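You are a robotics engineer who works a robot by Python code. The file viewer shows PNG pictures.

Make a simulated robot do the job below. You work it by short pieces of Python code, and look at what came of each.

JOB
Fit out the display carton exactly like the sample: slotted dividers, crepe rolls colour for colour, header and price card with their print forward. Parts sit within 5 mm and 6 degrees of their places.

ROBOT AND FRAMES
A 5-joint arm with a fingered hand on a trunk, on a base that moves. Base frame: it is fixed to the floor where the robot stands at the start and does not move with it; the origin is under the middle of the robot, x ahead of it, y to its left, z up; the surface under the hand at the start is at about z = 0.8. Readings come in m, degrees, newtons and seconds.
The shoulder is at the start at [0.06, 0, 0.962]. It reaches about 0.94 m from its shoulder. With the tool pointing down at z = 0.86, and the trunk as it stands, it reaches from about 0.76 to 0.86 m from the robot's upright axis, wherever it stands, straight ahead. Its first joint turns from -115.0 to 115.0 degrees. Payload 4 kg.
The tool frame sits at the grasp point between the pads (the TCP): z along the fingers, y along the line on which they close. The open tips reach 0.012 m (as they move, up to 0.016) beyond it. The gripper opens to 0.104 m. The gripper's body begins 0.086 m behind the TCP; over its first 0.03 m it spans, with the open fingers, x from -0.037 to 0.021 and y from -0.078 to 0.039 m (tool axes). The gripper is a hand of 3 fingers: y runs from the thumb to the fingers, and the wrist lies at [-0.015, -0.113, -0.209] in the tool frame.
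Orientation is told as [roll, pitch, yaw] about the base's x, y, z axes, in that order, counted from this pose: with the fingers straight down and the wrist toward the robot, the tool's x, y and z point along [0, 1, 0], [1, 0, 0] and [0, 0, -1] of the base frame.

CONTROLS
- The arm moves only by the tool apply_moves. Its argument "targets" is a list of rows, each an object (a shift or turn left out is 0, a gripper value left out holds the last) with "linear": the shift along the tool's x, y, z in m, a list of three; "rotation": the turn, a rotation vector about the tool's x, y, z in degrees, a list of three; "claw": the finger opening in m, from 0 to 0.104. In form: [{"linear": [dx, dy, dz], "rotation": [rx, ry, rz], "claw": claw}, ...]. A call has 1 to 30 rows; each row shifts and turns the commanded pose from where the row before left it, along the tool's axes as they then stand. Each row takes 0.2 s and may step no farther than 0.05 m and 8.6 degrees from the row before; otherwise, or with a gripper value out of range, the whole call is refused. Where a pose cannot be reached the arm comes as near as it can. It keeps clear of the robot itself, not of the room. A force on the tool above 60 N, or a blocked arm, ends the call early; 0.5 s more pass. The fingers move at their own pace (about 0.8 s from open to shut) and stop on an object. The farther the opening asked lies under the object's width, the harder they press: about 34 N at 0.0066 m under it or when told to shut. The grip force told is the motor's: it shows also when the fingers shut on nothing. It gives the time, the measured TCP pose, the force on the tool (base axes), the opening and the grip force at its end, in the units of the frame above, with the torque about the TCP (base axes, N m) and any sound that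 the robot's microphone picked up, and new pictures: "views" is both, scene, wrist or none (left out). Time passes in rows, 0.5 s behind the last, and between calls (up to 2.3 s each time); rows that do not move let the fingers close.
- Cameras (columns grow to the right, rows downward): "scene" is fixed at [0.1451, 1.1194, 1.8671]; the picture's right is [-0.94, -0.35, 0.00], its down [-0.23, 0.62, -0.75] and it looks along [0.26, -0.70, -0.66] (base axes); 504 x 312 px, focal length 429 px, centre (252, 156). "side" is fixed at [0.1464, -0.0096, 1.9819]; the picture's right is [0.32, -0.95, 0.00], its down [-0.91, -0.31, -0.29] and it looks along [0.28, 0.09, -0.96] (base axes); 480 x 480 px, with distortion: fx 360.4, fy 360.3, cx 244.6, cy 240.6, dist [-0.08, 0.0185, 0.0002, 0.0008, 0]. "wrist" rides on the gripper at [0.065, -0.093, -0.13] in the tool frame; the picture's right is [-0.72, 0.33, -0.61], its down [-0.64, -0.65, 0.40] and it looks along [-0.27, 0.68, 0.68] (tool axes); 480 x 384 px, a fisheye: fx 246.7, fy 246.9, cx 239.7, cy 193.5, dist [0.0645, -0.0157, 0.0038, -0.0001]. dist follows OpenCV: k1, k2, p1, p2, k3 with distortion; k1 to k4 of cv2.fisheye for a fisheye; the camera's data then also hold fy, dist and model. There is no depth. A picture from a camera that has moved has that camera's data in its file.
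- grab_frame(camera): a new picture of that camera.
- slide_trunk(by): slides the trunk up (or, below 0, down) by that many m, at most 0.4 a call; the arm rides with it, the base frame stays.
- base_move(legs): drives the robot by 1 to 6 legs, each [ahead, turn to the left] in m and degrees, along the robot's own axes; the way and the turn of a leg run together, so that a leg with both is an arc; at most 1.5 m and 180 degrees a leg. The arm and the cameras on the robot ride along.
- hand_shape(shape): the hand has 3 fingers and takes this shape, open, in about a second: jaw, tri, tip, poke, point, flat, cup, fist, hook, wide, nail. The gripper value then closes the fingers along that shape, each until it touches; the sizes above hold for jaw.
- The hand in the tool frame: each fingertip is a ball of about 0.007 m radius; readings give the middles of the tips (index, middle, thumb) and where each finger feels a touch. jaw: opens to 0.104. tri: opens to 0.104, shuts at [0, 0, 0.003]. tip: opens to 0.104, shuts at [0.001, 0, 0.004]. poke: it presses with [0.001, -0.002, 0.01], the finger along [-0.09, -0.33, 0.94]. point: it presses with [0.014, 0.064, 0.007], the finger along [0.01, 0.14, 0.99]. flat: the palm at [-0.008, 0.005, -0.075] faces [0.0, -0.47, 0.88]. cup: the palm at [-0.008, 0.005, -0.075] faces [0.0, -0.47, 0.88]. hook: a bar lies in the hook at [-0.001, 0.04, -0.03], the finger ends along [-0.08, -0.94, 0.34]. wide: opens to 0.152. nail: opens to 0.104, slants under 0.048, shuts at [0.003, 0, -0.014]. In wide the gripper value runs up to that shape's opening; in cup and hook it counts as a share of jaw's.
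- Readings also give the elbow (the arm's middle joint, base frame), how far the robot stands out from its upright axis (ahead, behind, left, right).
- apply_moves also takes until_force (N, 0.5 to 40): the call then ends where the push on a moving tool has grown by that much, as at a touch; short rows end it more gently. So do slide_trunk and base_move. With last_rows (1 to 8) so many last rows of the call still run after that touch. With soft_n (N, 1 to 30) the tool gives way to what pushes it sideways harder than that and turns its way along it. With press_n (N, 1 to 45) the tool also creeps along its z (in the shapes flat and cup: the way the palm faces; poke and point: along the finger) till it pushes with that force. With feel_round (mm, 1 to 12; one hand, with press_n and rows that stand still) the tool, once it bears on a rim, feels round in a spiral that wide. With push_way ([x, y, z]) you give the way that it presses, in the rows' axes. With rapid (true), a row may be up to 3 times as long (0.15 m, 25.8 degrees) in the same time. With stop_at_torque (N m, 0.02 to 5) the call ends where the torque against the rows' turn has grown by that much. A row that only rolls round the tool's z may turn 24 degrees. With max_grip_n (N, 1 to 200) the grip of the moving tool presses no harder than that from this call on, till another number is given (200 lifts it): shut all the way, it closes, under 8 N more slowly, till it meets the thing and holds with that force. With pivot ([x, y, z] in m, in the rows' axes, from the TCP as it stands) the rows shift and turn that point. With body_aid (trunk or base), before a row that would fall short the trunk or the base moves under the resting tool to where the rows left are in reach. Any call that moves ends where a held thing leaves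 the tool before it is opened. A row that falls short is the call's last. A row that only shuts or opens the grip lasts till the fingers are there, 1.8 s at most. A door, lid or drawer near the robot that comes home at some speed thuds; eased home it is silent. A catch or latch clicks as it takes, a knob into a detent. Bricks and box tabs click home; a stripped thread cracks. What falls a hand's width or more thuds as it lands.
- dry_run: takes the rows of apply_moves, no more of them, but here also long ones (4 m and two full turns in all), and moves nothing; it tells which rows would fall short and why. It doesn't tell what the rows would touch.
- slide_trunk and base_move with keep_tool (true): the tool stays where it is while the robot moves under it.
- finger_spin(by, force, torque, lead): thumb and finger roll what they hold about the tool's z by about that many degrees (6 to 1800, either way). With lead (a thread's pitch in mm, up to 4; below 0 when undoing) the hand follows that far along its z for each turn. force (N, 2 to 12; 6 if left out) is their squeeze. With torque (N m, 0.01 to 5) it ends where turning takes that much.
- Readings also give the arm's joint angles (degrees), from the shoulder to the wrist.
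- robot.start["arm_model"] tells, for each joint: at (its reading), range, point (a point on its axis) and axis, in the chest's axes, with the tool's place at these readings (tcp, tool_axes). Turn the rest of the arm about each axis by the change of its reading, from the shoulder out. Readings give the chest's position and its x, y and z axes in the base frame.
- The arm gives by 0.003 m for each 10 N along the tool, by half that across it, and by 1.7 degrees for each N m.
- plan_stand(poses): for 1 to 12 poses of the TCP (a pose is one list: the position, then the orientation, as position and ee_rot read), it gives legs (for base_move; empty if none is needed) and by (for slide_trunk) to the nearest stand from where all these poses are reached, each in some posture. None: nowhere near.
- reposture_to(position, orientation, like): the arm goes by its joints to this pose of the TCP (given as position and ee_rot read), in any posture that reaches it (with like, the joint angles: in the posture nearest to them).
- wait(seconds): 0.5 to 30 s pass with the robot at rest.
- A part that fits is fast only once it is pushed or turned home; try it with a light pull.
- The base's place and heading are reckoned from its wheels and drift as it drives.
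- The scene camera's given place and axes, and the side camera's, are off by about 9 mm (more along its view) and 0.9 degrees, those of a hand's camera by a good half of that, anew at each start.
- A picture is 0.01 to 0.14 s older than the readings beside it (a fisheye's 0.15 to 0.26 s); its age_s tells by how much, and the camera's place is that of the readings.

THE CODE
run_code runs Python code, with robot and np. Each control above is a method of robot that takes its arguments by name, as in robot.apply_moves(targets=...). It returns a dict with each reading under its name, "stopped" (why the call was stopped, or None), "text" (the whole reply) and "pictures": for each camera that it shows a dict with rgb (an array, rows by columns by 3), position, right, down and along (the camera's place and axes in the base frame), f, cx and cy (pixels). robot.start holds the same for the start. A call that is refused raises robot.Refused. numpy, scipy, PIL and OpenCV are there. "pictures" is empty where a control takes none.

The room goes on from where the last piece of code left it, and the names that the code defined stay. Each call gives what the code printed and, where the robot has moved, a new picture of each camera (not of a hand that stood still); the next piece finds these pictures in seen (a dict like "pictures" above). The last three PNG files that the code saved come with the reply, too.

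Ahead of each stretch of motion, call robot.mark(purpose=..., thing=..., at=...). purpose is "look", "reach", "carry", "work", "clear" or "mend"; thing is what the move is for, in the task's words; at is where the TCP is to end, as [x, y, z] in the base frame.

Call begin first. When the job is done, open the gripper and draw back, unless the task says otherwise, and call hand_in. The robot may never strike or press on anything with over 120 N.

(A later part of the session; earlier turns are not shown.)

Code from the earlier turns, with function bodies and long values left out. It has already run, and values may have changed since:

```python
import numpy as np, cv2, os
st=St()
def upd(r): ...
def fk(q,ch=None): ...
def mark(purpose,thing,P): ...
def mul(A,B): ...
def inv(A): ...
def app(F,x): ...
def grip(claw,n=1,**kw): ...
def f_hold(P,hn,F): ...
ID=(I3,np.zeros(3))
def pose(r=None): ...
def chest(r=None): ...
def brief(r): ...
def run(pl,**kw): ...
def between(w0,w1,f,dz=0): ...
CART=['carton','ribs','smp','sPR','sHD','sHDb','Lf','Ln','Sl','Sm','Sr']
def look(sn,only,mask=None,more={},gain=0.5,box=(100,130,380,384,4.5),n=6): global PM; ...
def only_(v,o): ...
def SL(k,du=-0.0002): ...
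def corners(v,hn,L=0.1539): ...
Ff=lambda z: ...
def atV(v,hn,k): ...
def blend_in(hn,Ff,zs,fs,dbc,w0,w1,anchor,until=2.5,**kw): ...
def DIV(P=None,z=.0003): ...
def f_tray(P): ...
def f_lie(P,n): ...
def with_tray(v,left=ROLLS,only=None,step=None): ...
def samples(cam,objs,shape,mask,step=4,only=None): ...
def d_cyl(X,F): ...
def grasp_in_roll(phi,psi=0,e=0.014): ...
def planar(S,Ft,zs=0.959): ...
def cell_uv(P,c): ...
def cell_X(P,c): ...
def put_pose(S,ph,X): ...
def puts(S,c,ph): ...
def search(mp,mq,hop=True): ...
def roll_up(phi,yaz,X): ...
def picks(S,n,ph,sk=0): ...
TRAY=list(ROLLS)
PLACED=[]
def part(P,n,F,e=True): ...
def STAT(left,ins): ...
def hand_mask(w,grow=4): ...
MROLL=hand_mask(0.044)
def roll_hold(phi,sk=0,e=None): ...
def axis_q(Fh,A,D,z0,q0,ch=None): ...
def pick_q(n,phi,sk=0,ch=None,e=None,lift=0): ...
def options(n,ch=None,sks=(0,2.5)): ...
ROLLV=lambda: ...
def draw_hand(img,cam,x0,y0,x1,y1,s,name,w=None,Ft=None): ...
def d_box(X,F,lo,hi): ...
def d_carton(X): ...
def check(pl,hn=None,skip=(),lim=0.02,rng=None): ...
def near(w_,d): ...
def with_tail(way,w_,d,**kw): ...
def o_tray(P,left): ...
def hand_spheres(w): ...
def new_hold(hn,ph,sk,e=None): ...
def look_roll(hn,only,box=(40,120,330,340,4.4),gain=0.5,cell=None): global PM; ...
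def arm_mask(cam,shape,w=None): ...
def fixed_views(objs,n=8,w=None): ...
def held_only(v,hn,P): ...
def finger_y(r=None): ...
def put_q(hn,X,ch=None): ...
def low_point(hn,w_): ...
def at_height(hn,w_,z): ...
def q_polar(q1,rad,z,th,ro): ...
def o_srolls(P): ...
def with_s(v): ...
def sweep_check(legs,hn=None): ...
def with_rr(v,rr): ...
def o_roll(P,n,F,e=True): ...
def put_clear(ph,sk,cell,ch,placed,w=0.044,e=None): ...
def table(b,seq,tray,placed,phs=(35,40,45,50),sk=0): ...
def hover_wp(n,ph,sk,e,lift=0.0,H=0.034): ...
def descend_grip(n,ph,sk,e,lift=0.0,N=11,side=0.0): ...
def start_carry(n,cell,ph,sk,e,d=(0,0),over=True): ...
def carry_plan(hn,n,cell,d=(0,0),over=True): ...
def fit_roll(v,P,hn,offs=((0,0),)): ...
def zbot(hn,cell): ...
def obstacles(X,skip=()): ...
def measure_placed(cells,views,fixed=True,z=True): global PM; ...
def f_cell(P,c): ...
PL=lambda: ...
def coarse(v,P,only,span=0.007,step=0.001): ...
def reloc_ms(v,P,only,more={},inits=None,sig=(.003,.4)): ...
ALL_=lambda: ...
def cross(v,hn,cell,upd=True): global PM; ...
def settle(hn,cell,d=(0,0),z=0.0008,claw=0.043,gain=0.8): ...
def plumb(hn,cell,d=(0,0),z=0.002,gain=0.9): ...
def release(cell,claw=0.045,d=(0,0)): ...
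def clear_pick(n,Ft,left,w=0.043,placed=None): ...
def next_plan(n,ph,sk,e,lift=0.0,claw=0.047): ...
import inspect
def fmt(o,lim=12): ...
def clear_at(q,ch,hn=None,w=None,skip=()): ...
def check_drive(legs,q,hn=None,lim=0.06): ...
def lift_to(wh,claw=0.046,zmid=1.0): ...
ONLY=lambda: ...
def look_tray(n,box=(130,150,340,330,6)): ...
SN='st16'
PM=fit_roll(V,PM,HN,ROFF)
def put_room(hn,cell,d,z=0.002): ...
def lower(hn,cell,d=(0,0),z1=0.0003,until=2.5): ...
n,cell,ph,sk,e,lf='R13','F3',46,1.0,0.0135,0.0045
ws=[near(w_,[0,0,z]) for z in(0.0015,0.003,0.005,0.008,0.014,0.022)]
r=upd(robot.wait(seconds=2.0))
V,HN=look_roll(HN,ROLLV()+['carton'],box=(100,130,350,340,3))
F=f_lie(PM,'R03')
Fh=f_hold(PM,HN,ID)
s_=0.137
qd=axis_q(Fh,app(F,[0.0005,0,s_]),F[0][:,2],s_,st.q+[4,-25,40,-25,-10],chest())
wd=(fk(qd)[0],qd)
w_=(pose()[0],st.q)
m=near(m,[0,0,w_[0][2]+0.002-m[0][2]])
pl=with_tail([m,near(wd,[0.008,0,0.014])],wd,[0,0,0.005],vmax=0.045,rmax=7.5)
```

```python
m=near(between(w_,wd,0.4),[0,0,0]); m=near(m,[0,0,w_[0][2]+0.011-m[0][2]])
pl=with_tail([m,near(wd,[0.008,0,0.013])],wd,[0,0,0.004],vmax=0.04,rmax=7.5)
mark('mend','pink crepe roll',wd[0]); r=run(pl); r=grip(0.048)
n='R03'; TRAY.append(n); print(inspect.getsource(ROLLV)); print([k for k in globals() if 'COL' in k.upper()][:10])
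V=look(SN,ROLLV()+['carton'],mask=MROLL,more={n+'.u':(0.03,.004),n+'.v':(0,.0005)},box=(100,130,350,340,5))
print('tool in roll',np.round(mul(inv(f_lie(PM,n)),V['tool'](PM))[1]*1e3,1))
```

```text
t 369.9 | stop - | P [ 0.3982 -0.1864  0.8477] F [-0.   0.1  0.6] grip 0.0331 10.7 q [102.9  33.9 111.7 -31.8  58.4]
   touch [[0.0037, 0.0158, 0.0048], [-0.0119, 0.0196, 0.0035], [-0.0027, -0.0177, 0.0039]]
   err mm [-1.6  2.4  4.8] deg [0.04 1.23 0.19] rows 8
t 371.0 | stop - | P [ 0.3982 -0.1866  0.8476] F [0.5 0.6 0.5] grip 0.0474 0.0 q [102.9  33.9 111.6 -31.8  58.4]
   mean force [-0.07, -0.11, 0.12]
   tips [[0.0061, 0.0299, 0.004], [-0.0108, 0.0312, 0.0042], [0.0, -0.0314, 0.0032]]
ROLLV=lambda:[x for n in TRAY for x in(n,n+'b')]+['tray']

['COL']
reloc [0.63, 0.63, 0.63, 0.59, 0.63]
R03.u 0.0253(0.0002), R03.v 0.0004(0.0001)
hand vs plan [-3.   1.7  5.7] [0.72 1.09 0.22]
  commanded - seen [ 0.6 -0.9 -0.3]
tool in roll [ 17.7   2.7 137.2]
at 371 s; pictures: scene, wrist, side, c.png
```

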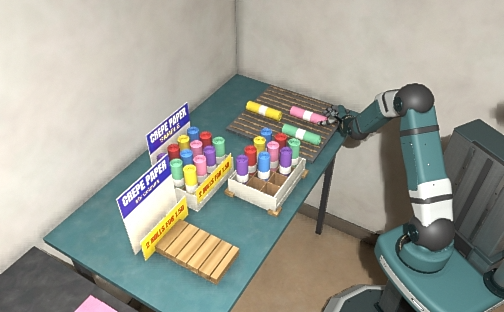

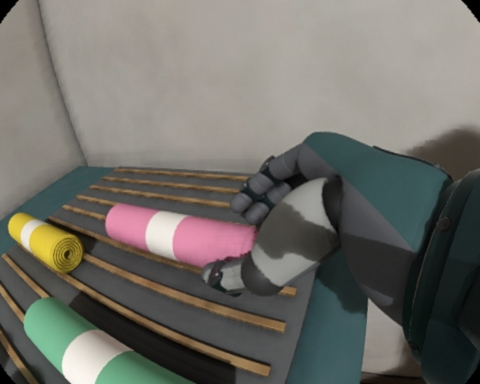

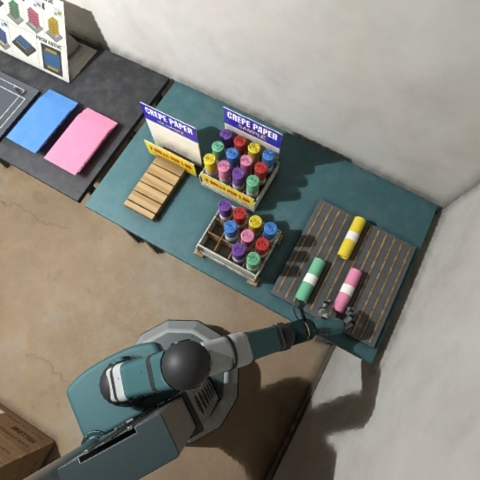

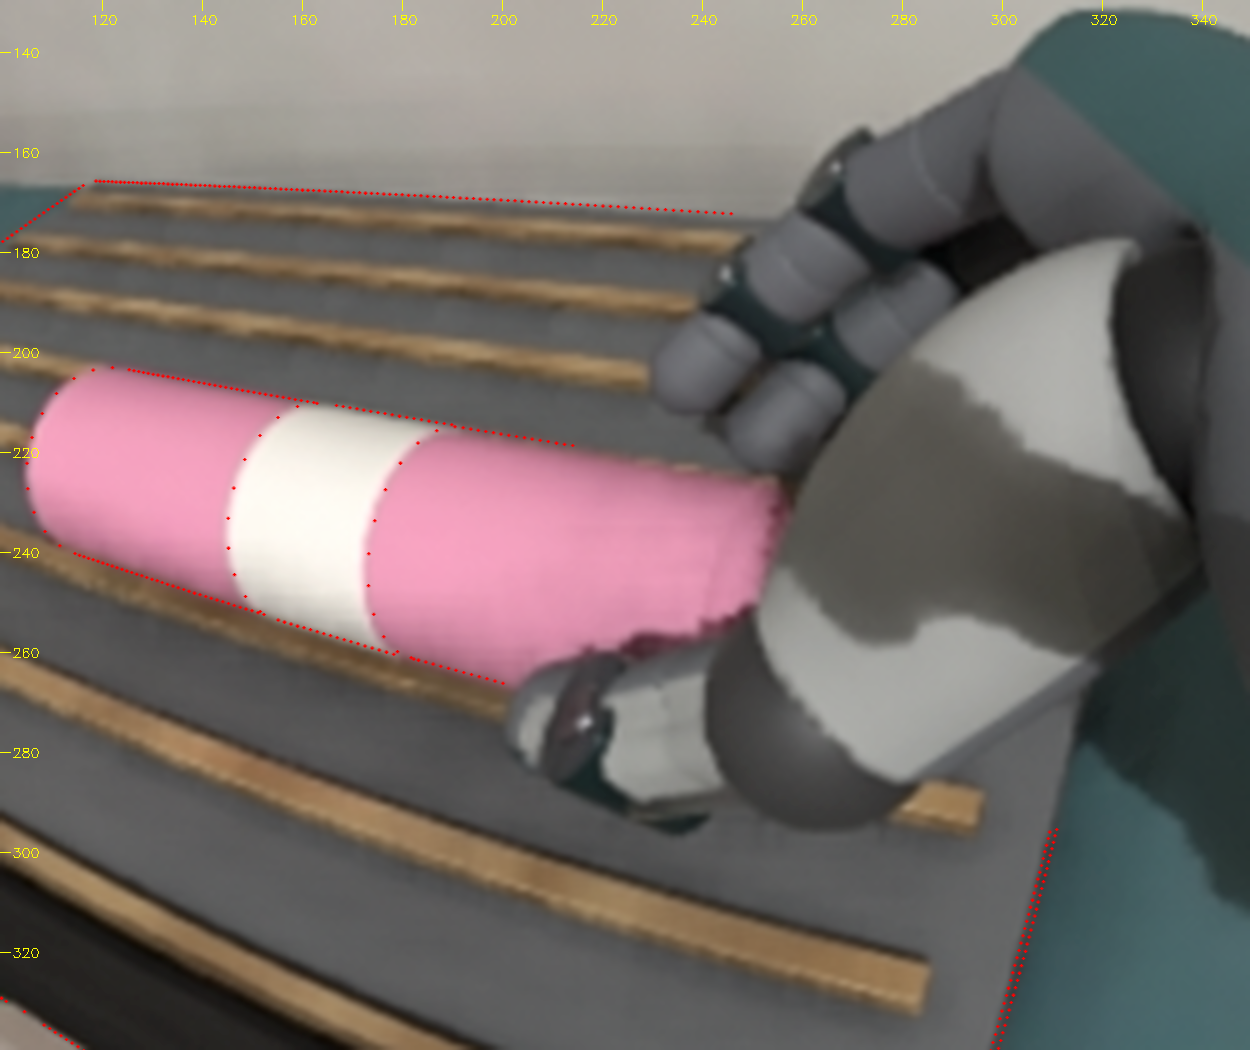

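```python
ph,sk,e,lf=42,1.0,0.014,0.0005
q,ps,Fg=pick_q(n,ph,sk,e=e,lift=lf); wg=(Fg[1],q); w_=(pose()[0],st.q); print(ps,np.round(q-st.q,1))
ws=[between(w_,near(wg,[0,0,0.005]),f) for f in(0.25,0.6,0.9,1)]+[near(wg,[0,0,0.002]),wg]
pl=([(p,fk(q)[1]) for p,q in ws],[None]*len(ws),[q for p,q in ws]); check(pl,lim=0.01)
r=run(pl,until_force=3)
V=look_tray(n,box=(130,130,380,340,4))
```

```text
-4.945607621378316 [ 0.1 -0.4 -8.4 24.7  1.4]
  rows 6 q min [103.  33. 103. -25.  59.] max [103.   33.6 109.8  -6.4  59.8] {'R03': (4.1, 'middle', 2), 'tray': (6.3, 'middle', 5)}
t 372.7 | stop - | P [ 0.3977 -0.1914  0.8357] F [-0.2  0.7 -0.1] grip 0.0483 0.1 q [103.1  33.7 103.   -7.   59.6]
   err mm [-0.3 -1.4  0.9] deg [-0.85  0.27  0.03] rows 6
reloc [0.64]
R03.u 0.0257(0.0001), R03.v 0.0003(0.0001)
hand vs plan [ 0.  -1.2  1. ] [-0.26  0.08  0.13]
  commanded - seen [ 0.1  0.4 -0.2]
tool in roll [  4.9  -1.4 136.4]
at 373 s; pictures: scene, wrist, side, c.png
```

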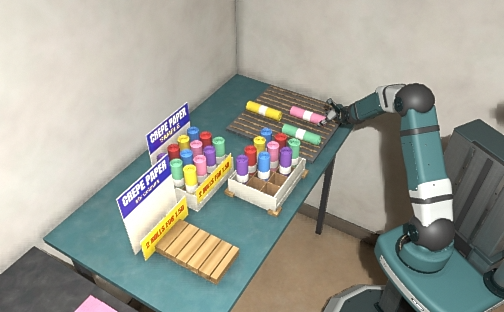

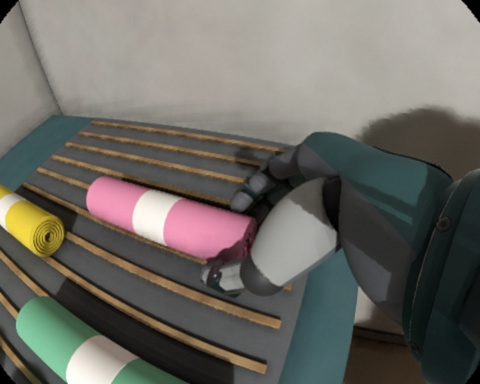

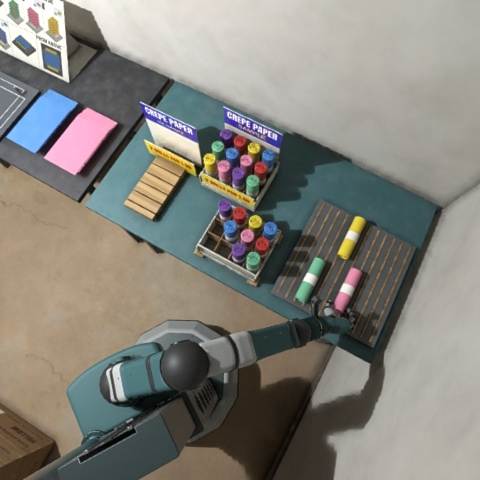

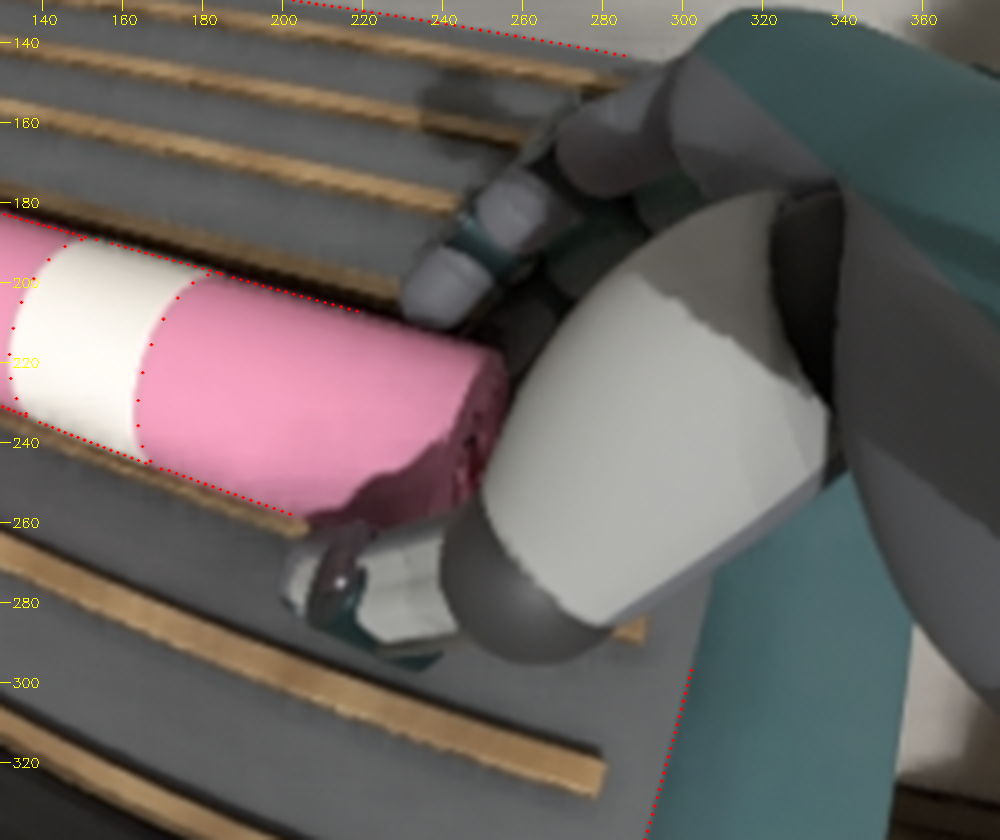

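```python
r=grip(0.0,max_grip_n=11); ok=all(t is not None for t in r['touch']); assert ok
HN,pl,c_=start_carry(n,cell,ph,sk,e,(-0.001,0.001),over=True); PM[HN+'.b']=4.5; PM[HN+'.x']=-0.002
pl=carry_plan(HN,n,cell,(-0.001,-0.001),True); c_=check(pl,HN,rng=(4,0),lim=0.03)
assert c_>0.011 and min(q[1] for q in pl[2])>-17.3
mark('carry','pink crepe roll',pl[0][-1][0]); r=run(pl)
V,HN=look_roll(HN,CART+ROLLV(),box=(40,60,400,340,3.5),cell=cell); cross(V,HN,cell)
d=(-0.0005,0.0005); put_room(HN,cell,d)
```

```text
t 373.8 | stop - | P [ 0.398  -0.1912  0.8359] F [-1.1 -0.6  0.3] grip 0.0355 11.1 q [103.1  33.7 103.   -7.   59.6]
   mean force [-0.11, -0.22, 0.09]
   touch [[0.0063, 0.0194, 0.0038], [-0.0104, 0.018, 0.0034], [0.0008, -0.0201, 0.0021]]
   tips [[0.0058, 0.025, 0.0043], [-0.0107, 0.0239, 0.0037], [0.0007, -0.025, 0.0027]]
  rows 30 q min [ 58. -16. 102.  -6. -60.] max [103.1  32.9 128.1  28.2  59.7] {'M1': (14.9, 'roll', 13), 'F1': (23.5, 'roll', 15), 'F2': (15.4, 'roll', 27), 'M3': (14.6, 'roll', 27), 'carton': (12.9, 'roll', 29)}
  rows 29 q min [ 58. -15. 102.  -6. -59.] max [103.1  32.9 127.4  29.2  59.7] {'M1': (15.9, 'roll', 12), 'F1': (23.6, 'roll', 14), 'F2': (13.4, 'roll', 26), 'M3': (14.9, 'roll', 26), 'carton': (12.9, 'roll', 28)}
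t 379.9 | stop - | P [0.3785 0.226  1.0122] F [ 0.6  0.1 -1.1] grip 0.0345 11.3 q [ 58.6 -10.7 126.8  10.3 -59.1]
   touch [[0.0058, 0.0188, 0.0037], [-0.0101, 0.0182, 0.0032], [-0.0002, -0.0203, 0.0021]]
   err mm [ 3.1  1.4 -4. ] deg [-0.49  0.23  0.2 ] rows 29
hold [(0.55, (0, -3)), (0.54, (0, 0)), (0.54, (-3, 0)), (0.53, (0, -6)), (0.5, (-3, 3)), (0.44, (-3, -3)), (0.2, (3, 3)), (0.19, (0, 3)), (0.19, (0, -10)), (0.19, (3, -3)), (0.18, (0, 6)), (0.17, (3, 0)), (0.13, (0, 10))]
hR03_v109.x -0.0021(0.0006), hR03_v109.y 0.0001(0.0004), hR03_v109.z -0.0022(0.0004), hR03_v109.a -0.2913(0.1191), hR03_v109.b 1.6515(0.1649), hr 0.0199(0.0001)
reloc [0.65]
hand vs plan [4.  6.4 0.3] [-0.52  0.38  0.08]
  commanded - seen [-1.4 -0.6 -0.3]
bottom vs cell [-2.1  9.6 76.3] top [  3.4   4.9 226.1]
hR03_v109.x -0.0014(0.0003), hR03_v109.z -0.0020(0.0002), hR03_v109.a -0.5627(0.1189), hR03_v109.b 1.9994(0.1476)
joint: bottom vs cell [-1.9  9.4 77.3] top [  2.4   5.  227.2]
az 43
0.037 {'M3': (5.7, 'middle')}
0.043 {'M3': (4.5, 'middle')}
0.046 {'M3': (4.0, 'middle')}
at 380 s; pictures: scene, wrist, side, c.png
```

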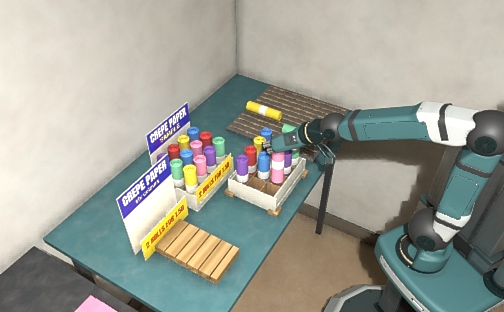

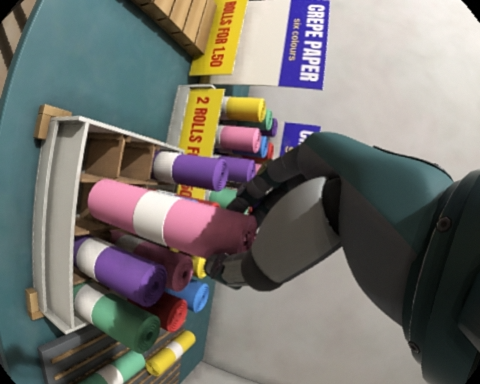

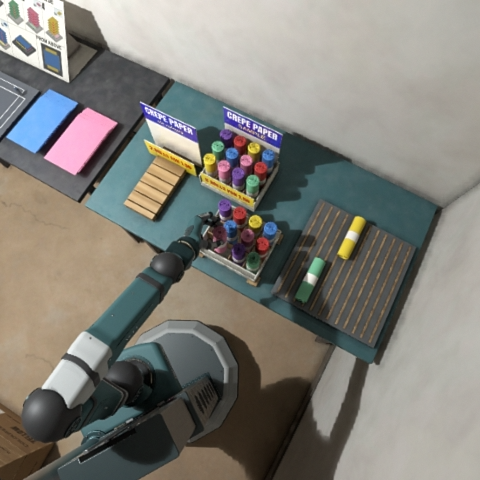

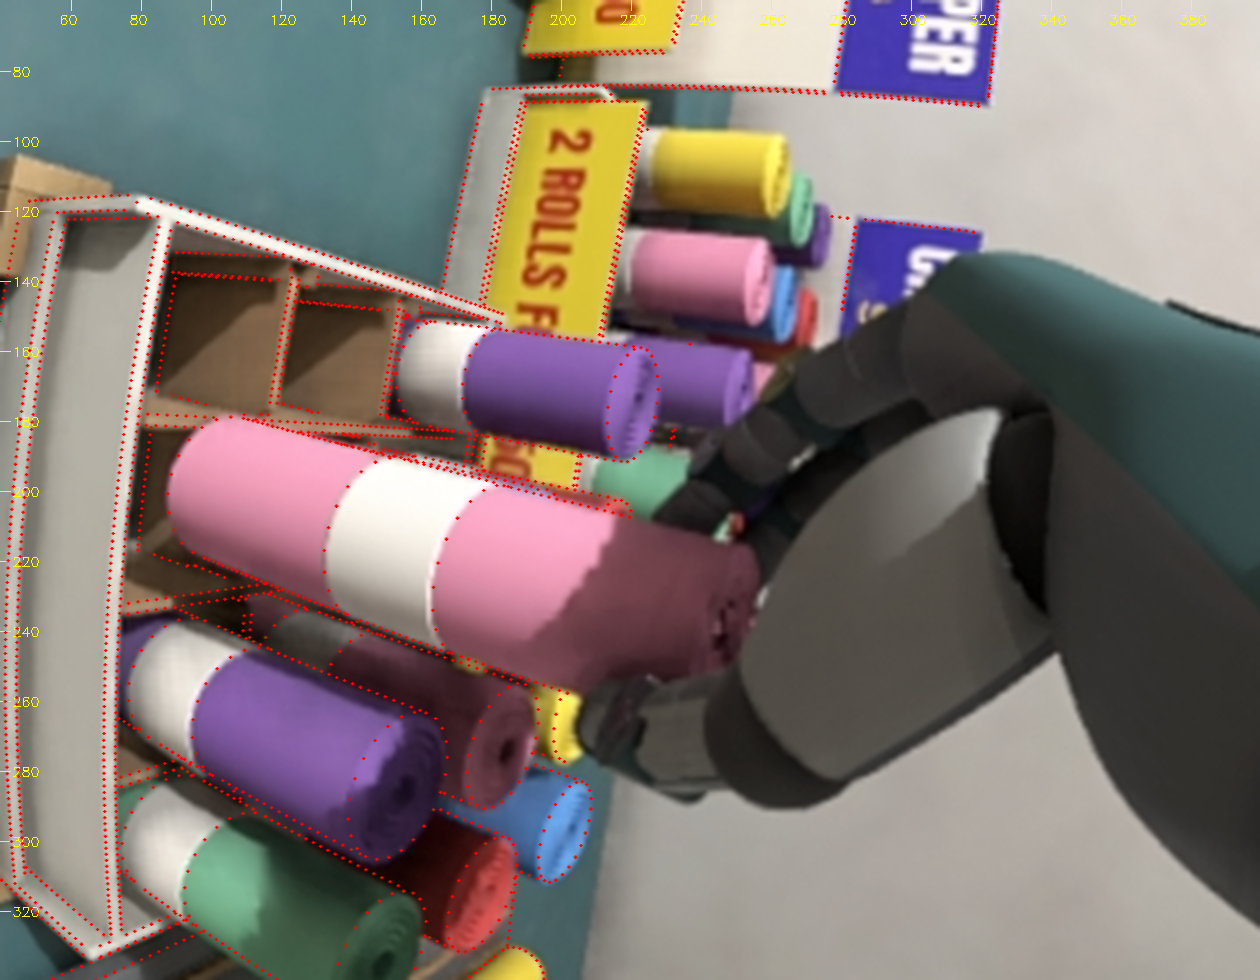

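```python
d=(-0.002,0.0008); r=lower(HN,cell,d,z1=0.0045)
V,HN=look_roll(HN,CART+ROLLV(),box=(40,60,400,340,3.5),cell=cell); cross(V,HN,cell)
```

```text
correction mm [-2.7 -4.  -0.1] q [ 0.4 -1.   1.9 -2.6 -2.1]
  rows 18 q min [ 59. -12. 128.  -6. -61.] max [ 59.   -5.3 135.9   9.2 -59.8] {}
t 383.9 | stop - | P [0.3749 0.2273 0.9431] F [ 0.1 -0.5  0.2] grip 0.0341 10.8 q [ 59.1  -5.4 135.8  -5.5 -60.9]
   touch [[0.0049, 0.0188, 0.0041], [-0.009, 0.0191, 0.0023], [0.0003, -0.0205, 0.0019]]
   err mm [-0.4  0.9 -0.4] deg [ 0.26  0.02 -0.19] rows 18
hold [(0.66, (0, 0))]
hR03_v110.x -0.0012(0.0006), hR03_v110.y 0.0008(0.0004), hR03_v110.z -0.0021(0.0004), hR03_v110.a -0.7161(0.3130), hR03_v110.b 1.5363(0.4385), hr 0.0200(0.0001)
reloc [0.65]
hand vs plan [-0.7 -0.7 -2. ] [ 0.17  0.34 -0.35]
  commanded - seen [0.5 0.1 0.3]
bottom vs cell [-4.2  1.7  1.6] top [ -2.8   0.1 151.6]
hR03_v110.x -0.0013(0.0004), hR03_v110.z -0.0020(0.0003), hR03_v110.a -0.6101(0.2924), hR03_v110.b 1.2442(0.3883)
joint: bottom vs cell [-4.8  2.   2.5] top [ -2.7   0.  152.5]
at 384 s; pictures: scene, wrist, side, c.png
```

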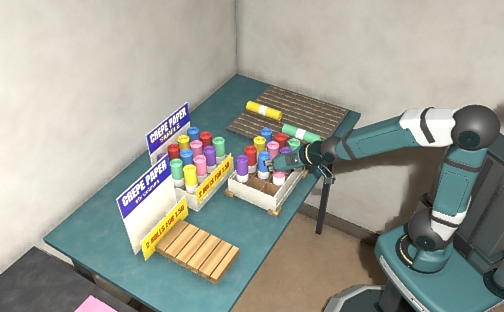

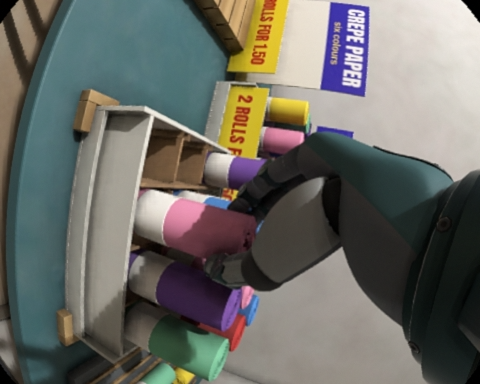

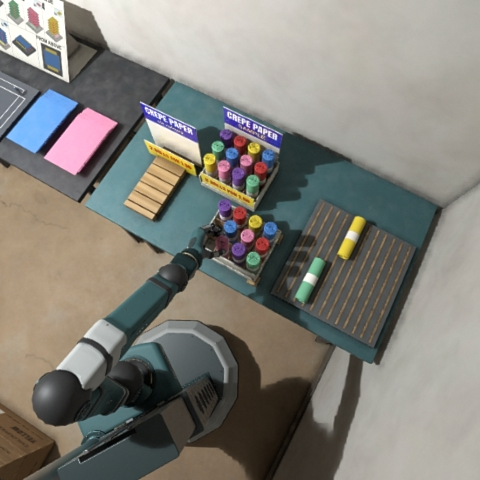

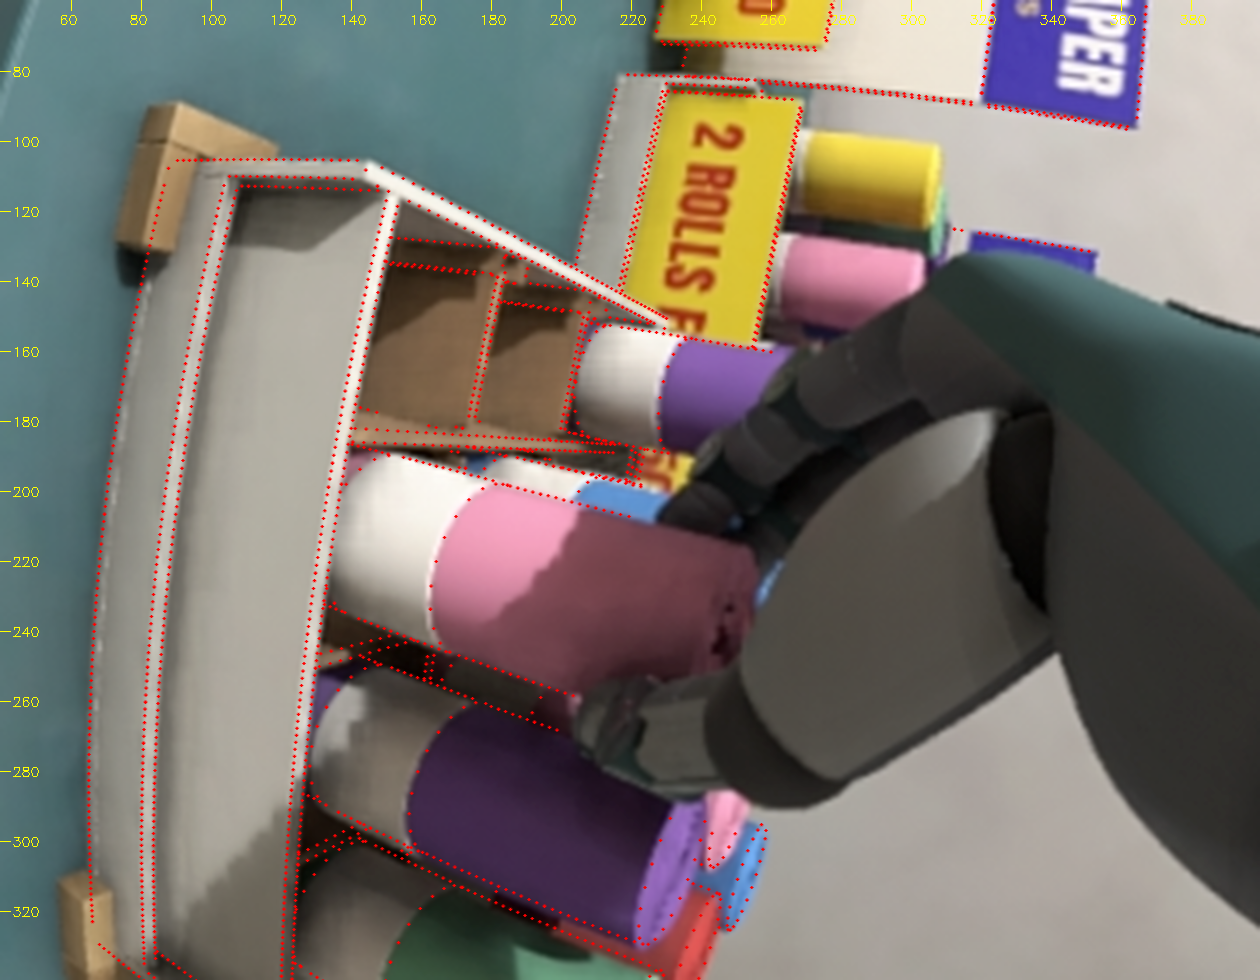

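```python
d=(-0.0005,0.0005); r=plumb(HN,cell,d,0.003,gain=0.85)
V,HN=look_roll(HN,CART+ROLLV(),box=(40,60,400,340,2),cell=cell); F=cross(V,HN,cell)
```

```text
plumb mm [1.5 0.2 0.2] [-0.1  0.2  0.2 -1.  -0.6]
t 384.9 | stop - | P [0.3775 0.2266 0.9433] F [0.5 0.5 0.6] grip 0.0338 10.8 q [ 59.   -5.2 135.8  -6.1 -61.5]
   touch [[0.0052, 0.0185, 0.004], [-0.0094, 0.0191, 0.003], [0.0001, -0.0205, 0.0017]]
   err mm [0.9 0.7 1.3] deg [ 0.31 -0.01  0.14] rows 3
hold [(0.63, (0, 0))]
hR03_v111.x -0.0013(0.0006), hR03_v111.y 0.0008(0.0004), hR03_v111.z -0.0022(0.0004), hR03_v111.a -1.2278(0.2784), hR03_v111.b 2.0847(0.3820), hr 0.0200(0.0001)
reloc [0.65]
hand vs plan [-1.   1.  -0.8] [0.13 0.17 0.02]
  commanded - seen [-0.1 -0.1 -0.4]
bottom vs cell [-0.   1.5  1.2] top [ -2.    1.4 151.2]
hR03_v111.x -0.0026(0.0004), hR03_v111.z -0.0028(0.0003), hR03_v111.a -1.3738(0.2844), hR03_v111.b 1.7163(0.3434)
joint: bottom vs cell [0.8 1.8 1.4] top [ -0.8   0.7 151.4]
at 385 s; pictures: scene, wrist, side, c.png
```

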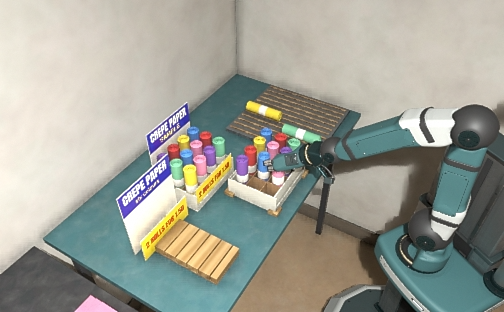

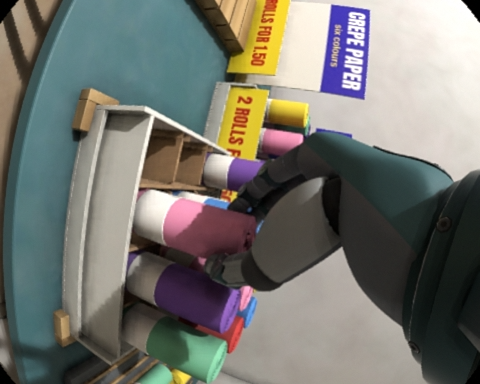

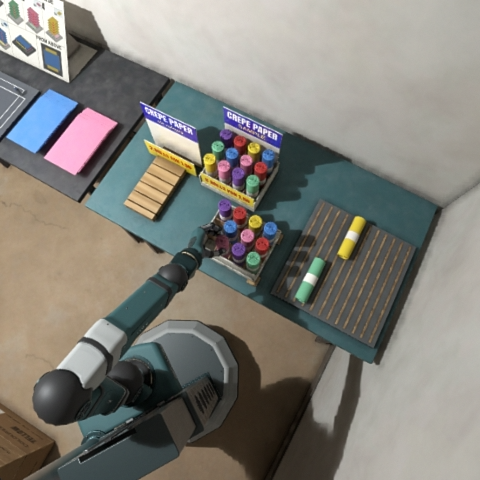

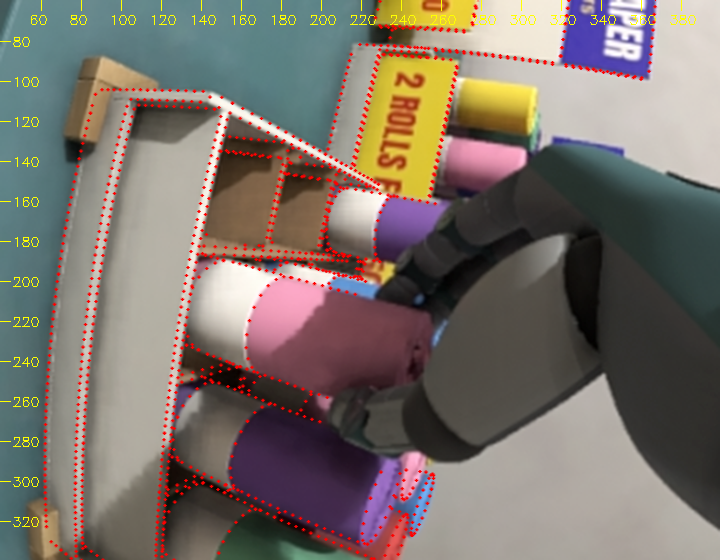

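```python
V=release(cell,0.045,(0.0005,0.0015)); measure_placed([cell,'F2','M3'],[V],z=False,fixed=True)
n,cell,ph,sk,e,lf='R01','M4',48,1.0,0.0135,0.002
print(put_clear(ph,sk,cell,chest(),PLACED,e=e))
pl,c_=next_plan(n,ph,sk,e,lf); print(c_)
if c_>0.011 and abs(PM['inF3.x'])<0.0035 and abs(PM['inF3.y'])<0.0035:
    mark('reach','green crepe roll',pick_q(n,ph,sk,e=e,lift=lf)[2][1]); r=run(pl); V=look_tray(n,box=(130,130,380,340,5))
    measure_placed(PLACED,[],z=False,fixed=True)
```

```text
t 386.1 | stop - | P [0.3755 0.2269 0.9414] F [-0.2  0.6 -0.3] grip 0.0447 0.0 q [ 59.   -5.2 135.8  -6.1 -61.5]
   mean force [0.09, -0.22, -0.08]
   tips [[0.0064, 0.0294, 0.004], [-0.0111, 0.0302, 0.0042], [-0.0004, -0.0298, 0.0032]]
reloc [0.55, 0.55, 0.55, 0.56, 0.53]
hand vs plan [1.  0.8 0.4] [ 0.02  0.12 -0.05]
  commanded - seen [-0.   0.  -0.2]
v112 n 136 / 151 med|r| 0.27
scene_now n 78 / 83 med|r| 0.23
side_now n 109 / 129 med|r| 0.22
{'F3': [-1.9, 0.5], 'F2': [2.2, -1.1], 'M3': [0.3, 2.9]} rfz 0.81
(44, {'B4': (6.5, 'm')}, (-5, 123))
R01 psi -9.9 q [ 96.8  22.9 124.2 -18.2  70.8] {'tray': (1.1, 'middle'), 'rail': (5.5, 'middle')}
  rows 30 q min [ 59. -11. 121. -13. -61.] max [ 97.3  18.8 135.7   8.9  70.8] {'F3': (17.7, 'index', 4), 'R01': (14.8, 'middle', 29)}
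0.014810004138782421
t 392.3 | stop - | P [ 0.3719 -0.0773  0.8681] F [0.1 0.7 0.1] grip 0.047 0.0 q [ 97.3  18.9 122.9 -13.4  70.8]
   err mm [-0.1 -0.6 -1.5] deg [-0.05 -0.32  0.  ] rows 30
reloc [0.52, 0.53, 0.53, 0.25, 0.45]
R01.u -0.0006(0.0002), R01.v -0.0008(0.0001)
hand vs plan [ 1.  -7.7  0.4] [ 0.44 -0.79 -0.08]
  commanded - seen [-0.   0.3  0.1]
tool in roll [ 39.1 -13.3 135. ]
scene_now n 424 / 453 med|r| 0.28
side_now n 408 / 487 med|r| 0.22
{'B1': [1.0, 0.3], 'M1': [-1.7, -1.4], 'B2': [-2.3, -2.6], 'F1': [0.6, 1.0], 'B3': [0.2, -0.5], 'B4': [-0.1, -1.0], 'M2': [-0.5, -3.0], 'M3': [0.2, 3.0], 'F2': [3.1, -0.4], 'F3': [-1.7, 1.0]} rfz 0.81
at 392 s; pictures: scene, wrist, side, c.png
```

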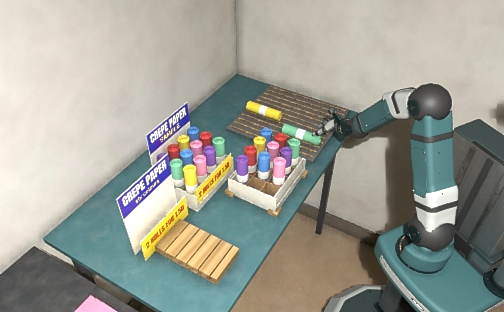

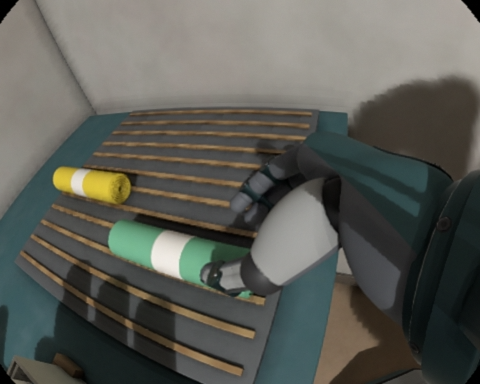

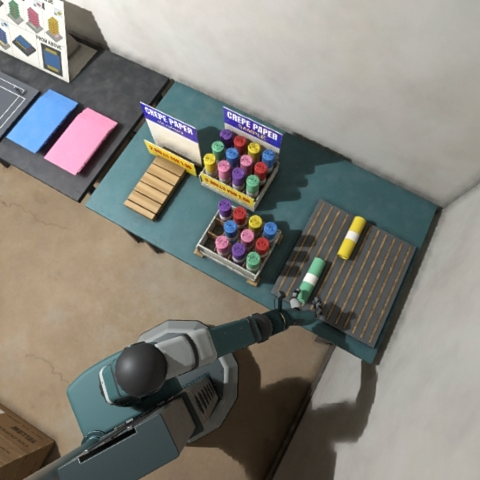

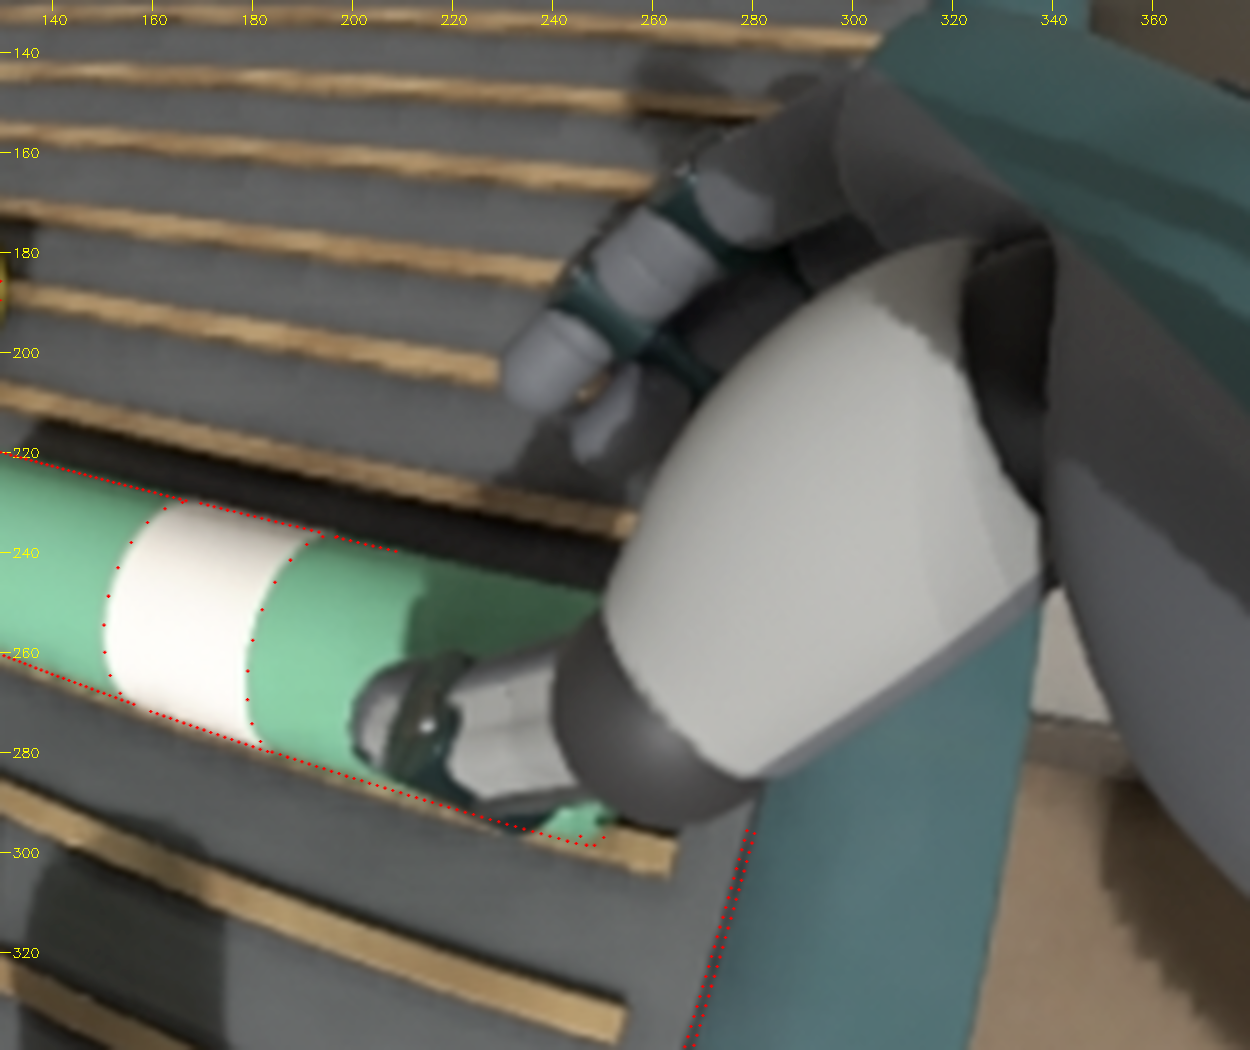

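```python
ph,lf=51,0.002
ok=descend_grip(n,ph,sk,e,lf,side=0.0); print(ok)
V=look_tray(n,box=(130,130,380,340,4))
if ok:
    HN,pl,c_=start_carry(n,cell,ph,sk,e,(-0.001,0.001),over=True); PM[HN+'.b']=3.5; PM[HN+'.x']=-0.0025
    pl=carry_plan(HN,n,cell,(-0.003,-0.001),True); c_=check(pl,HN,rng=(4,0),lim=0.03)
```

```text
psi -9.9 dist 35.8 side [ 1.5 -6.3 -1.1]
t 394.3 | stop - | P [ 0.3728 -0.0735  0.837 ] F [-0.3  1.2  1. ] grip 0.047 0.1 q [ 96.4  23.  126.  -22.3  72.2]
   touch [None, [-0.0148, 0.0293, 0.0115], None]
   err mm [ 1.4 -1.9  1. ] deg [-0.28  0.46 -0.02] rows 8
t 395.5 | stop - | P [ 0.3729 -0.0737  0.8368] F [-0.4 -0.5  0.6] grip 0.0367 7.9 q [ 96.4  23.  126.  -22.3  72.2]
   mean force [-0.13, -0.35, 0.43]
   touch [[0.0052, 0.0204, 0.0056], [-0.0107, 0.0206, 0.0047], [0.0, -0.018, 0.0031]]
   tips [[0.0069, 0.0249, 0.0044], [-0.011, 0.026, 0.0038], [-0.0005, -0.0239, 0.003]]
True
reloc [0.56, 0.57, 0.56, 0.57, 0.56]
R01.u -0.0003(0.0002), R01.v -0.0012(0.0001)
hand vs plan [ 0.6  0.  -1. ] [0.13 0.3  0.03]
  commanded - seen [-0.5  0.5 -0.1]
tool in roll [  4.1  -0.1 136.2]
  rows 30 q min [ 52.  -6. 101. -21. -51.] max [ 96.4  22.  126.2  34.9  72.2] {'B1': (12.0, 'roll', 8), 'M1': (25.8, 'roll', 9), 'B2': (21.4, 'roll', 11), 'M2': (22.0, 'roll', 12), 'M3': (11.5, 'roll', 29), 'B4': (14.3, 'roll', 27), 'carton': (12.9, 'roll', 29)}
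  rows 30 q min [ 53.  -7. 101. -21. -51.] max [ 96.4  22.  126.2  35.1  72.2] {'B1': (12.1, 'roll', 8), 'M1': (25.6, 'roll', 9), 'B2': (22.1, 'roll', 12), 'M2': (22.0, 'roll', 12), 'M3': (9.8, 'roll', 27), 'B4': (16.3, 'roll', 27), 'carton': (12.9, 'roll', 29)}
at 396 s; pictures: scene, wrist, side, c.png
```

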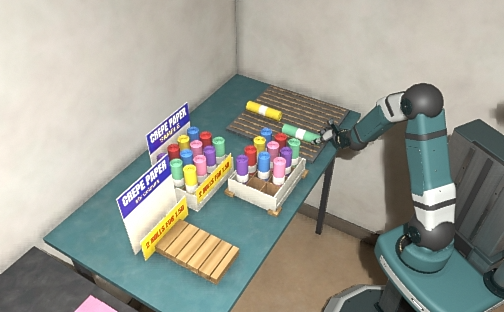

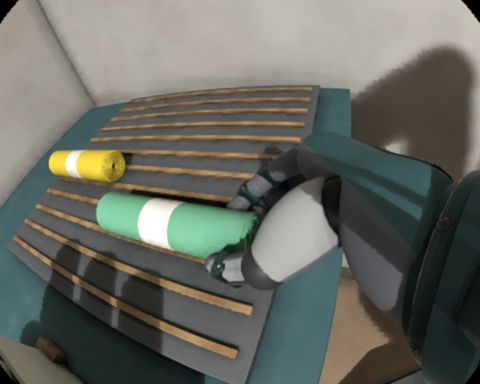

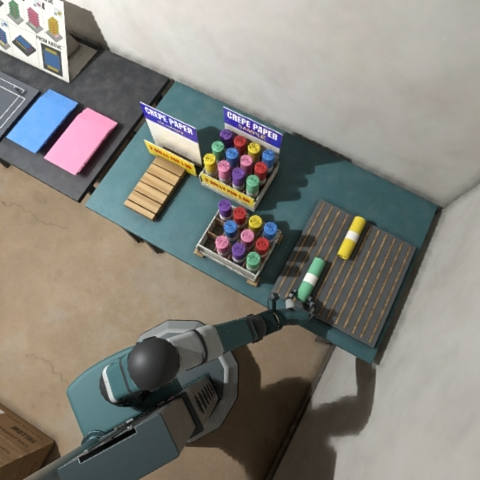

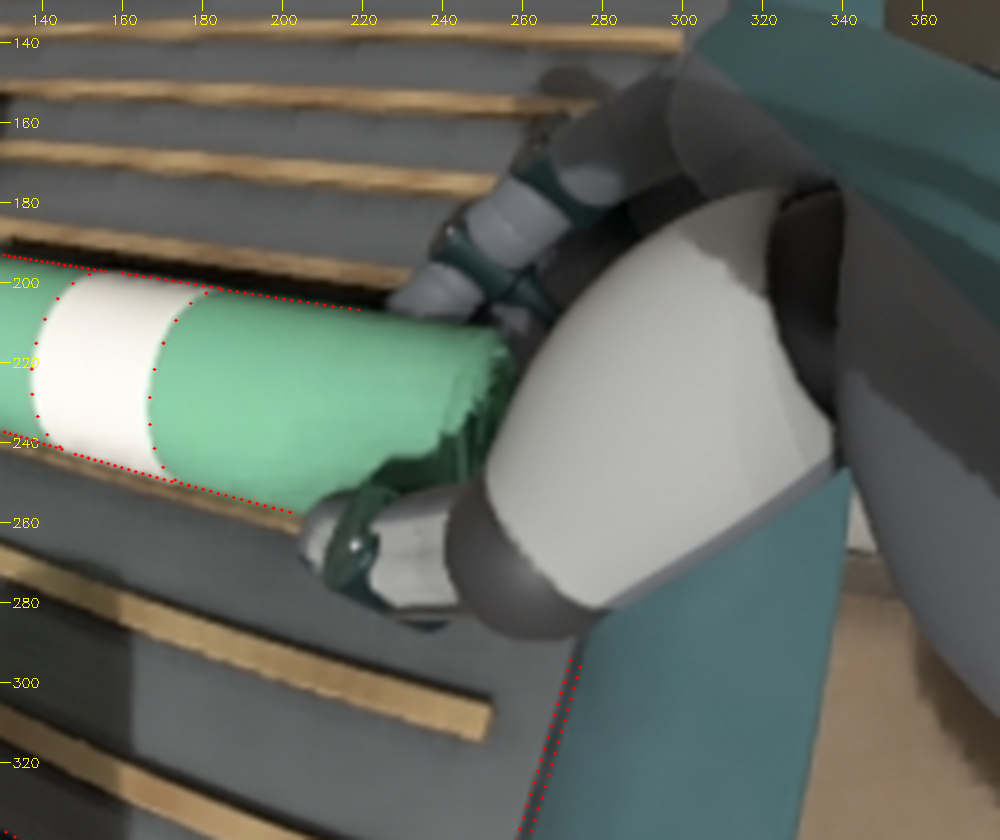

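```python
exec(inspect.getsource(carry_plan).replace('over=True):','over=True,h1=0.962,h2=0.984):').replace('f1),0.962)','f1),h1)').replace('f2),0.984)','f2),h2)'))
pl=carry_plan(HN,n,cell,(-0.003,0.002),True,0.974,0.986); c_=check(pl,HN,rng=(4,0),lim=0.03); assert c_>0.012
mark('carry','green crepe roll',pl[0][-1][0]); r=run(pl)
V,HN=look_roll(HN,CART+ROLLV(),box=(40,60,400,340,3.5),cell=cell); cross(V,HN,cell)
d=(-0.0005,0.001); put_room(HN,cell,d)
```

```text
rows 30 q min [ 52.  -7. 101. -21. -51.] max [ 96.4  22.  126.2  35.4  72.2] {'B1': (23.4, 'roll', 9), 'B2': (29.8, 'roll', 12), 'B4': (16.4, 'roll', 27), 'M3': (12.7, 'roll', 27), 'carton': (12.9, 'roll', 29)}
t 401.8 | stop - | P [0.4275 0.2839 1.0131] F [ 0.1 -0.1 -0.6] grip 0.035 7.3 q [ 52.8  -0.8 114.1  18.  -51.5]
   touch [[0.0041, 0.0202, 0.0048], [-0.0086, 0.0199, 0.0027], [0.0, -0.0183, 0.0031]]
   err mm [ 1.1  2.6 -3.5] deg [-0.64 -0.06  0.19] rows 30
hold [(0.67, (0, 6)), (0.59, (0, 3)), (0.35, (0, -3)), (0.28, (-3, 0)), (0.25, (3, 0)), (0.21, (0, -6)), (0.2, (0, 0))]
hR01_v115.x -0.0018(0.0006), hR01_v115.y -0.0004(0.0004), hR01_v115.z -0.0008(0.0005), hR01_v115.a 0.5187(0.1352), hR01_v115.b 9.4743(0.1438), hr 0.0199(0.0001)
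reloc [0.69]
hand vs plan [ 1.3  7.4 -1.2] [-0.66 -0.12  0.12]
  commanded - seen [-0.2 -0.4 -0.2]
bottom vs cell [ 7.3 -2.5 77.5] top [ -2.8  11.5 226.5]
hR01_v115.x -0.0022(0.0003), hR01_v115.z -0.0012(0.0003), hR01_v115.a 0.4705(0.1445), hR01_v115.b 9.3663(0.1422)
joint: bottom vs cell [ 7.5 -2.3 77.8] top [ -2.4  11.4 226.9]
az 37
0.037 {'B4': (4.0, 'middle')}
0.043 {'B4': (3.2, 'middle')}
0.046 {'B4': (2.7, 'middle')}
at 402 s; pictures: scene, wrist, side, c.png
```

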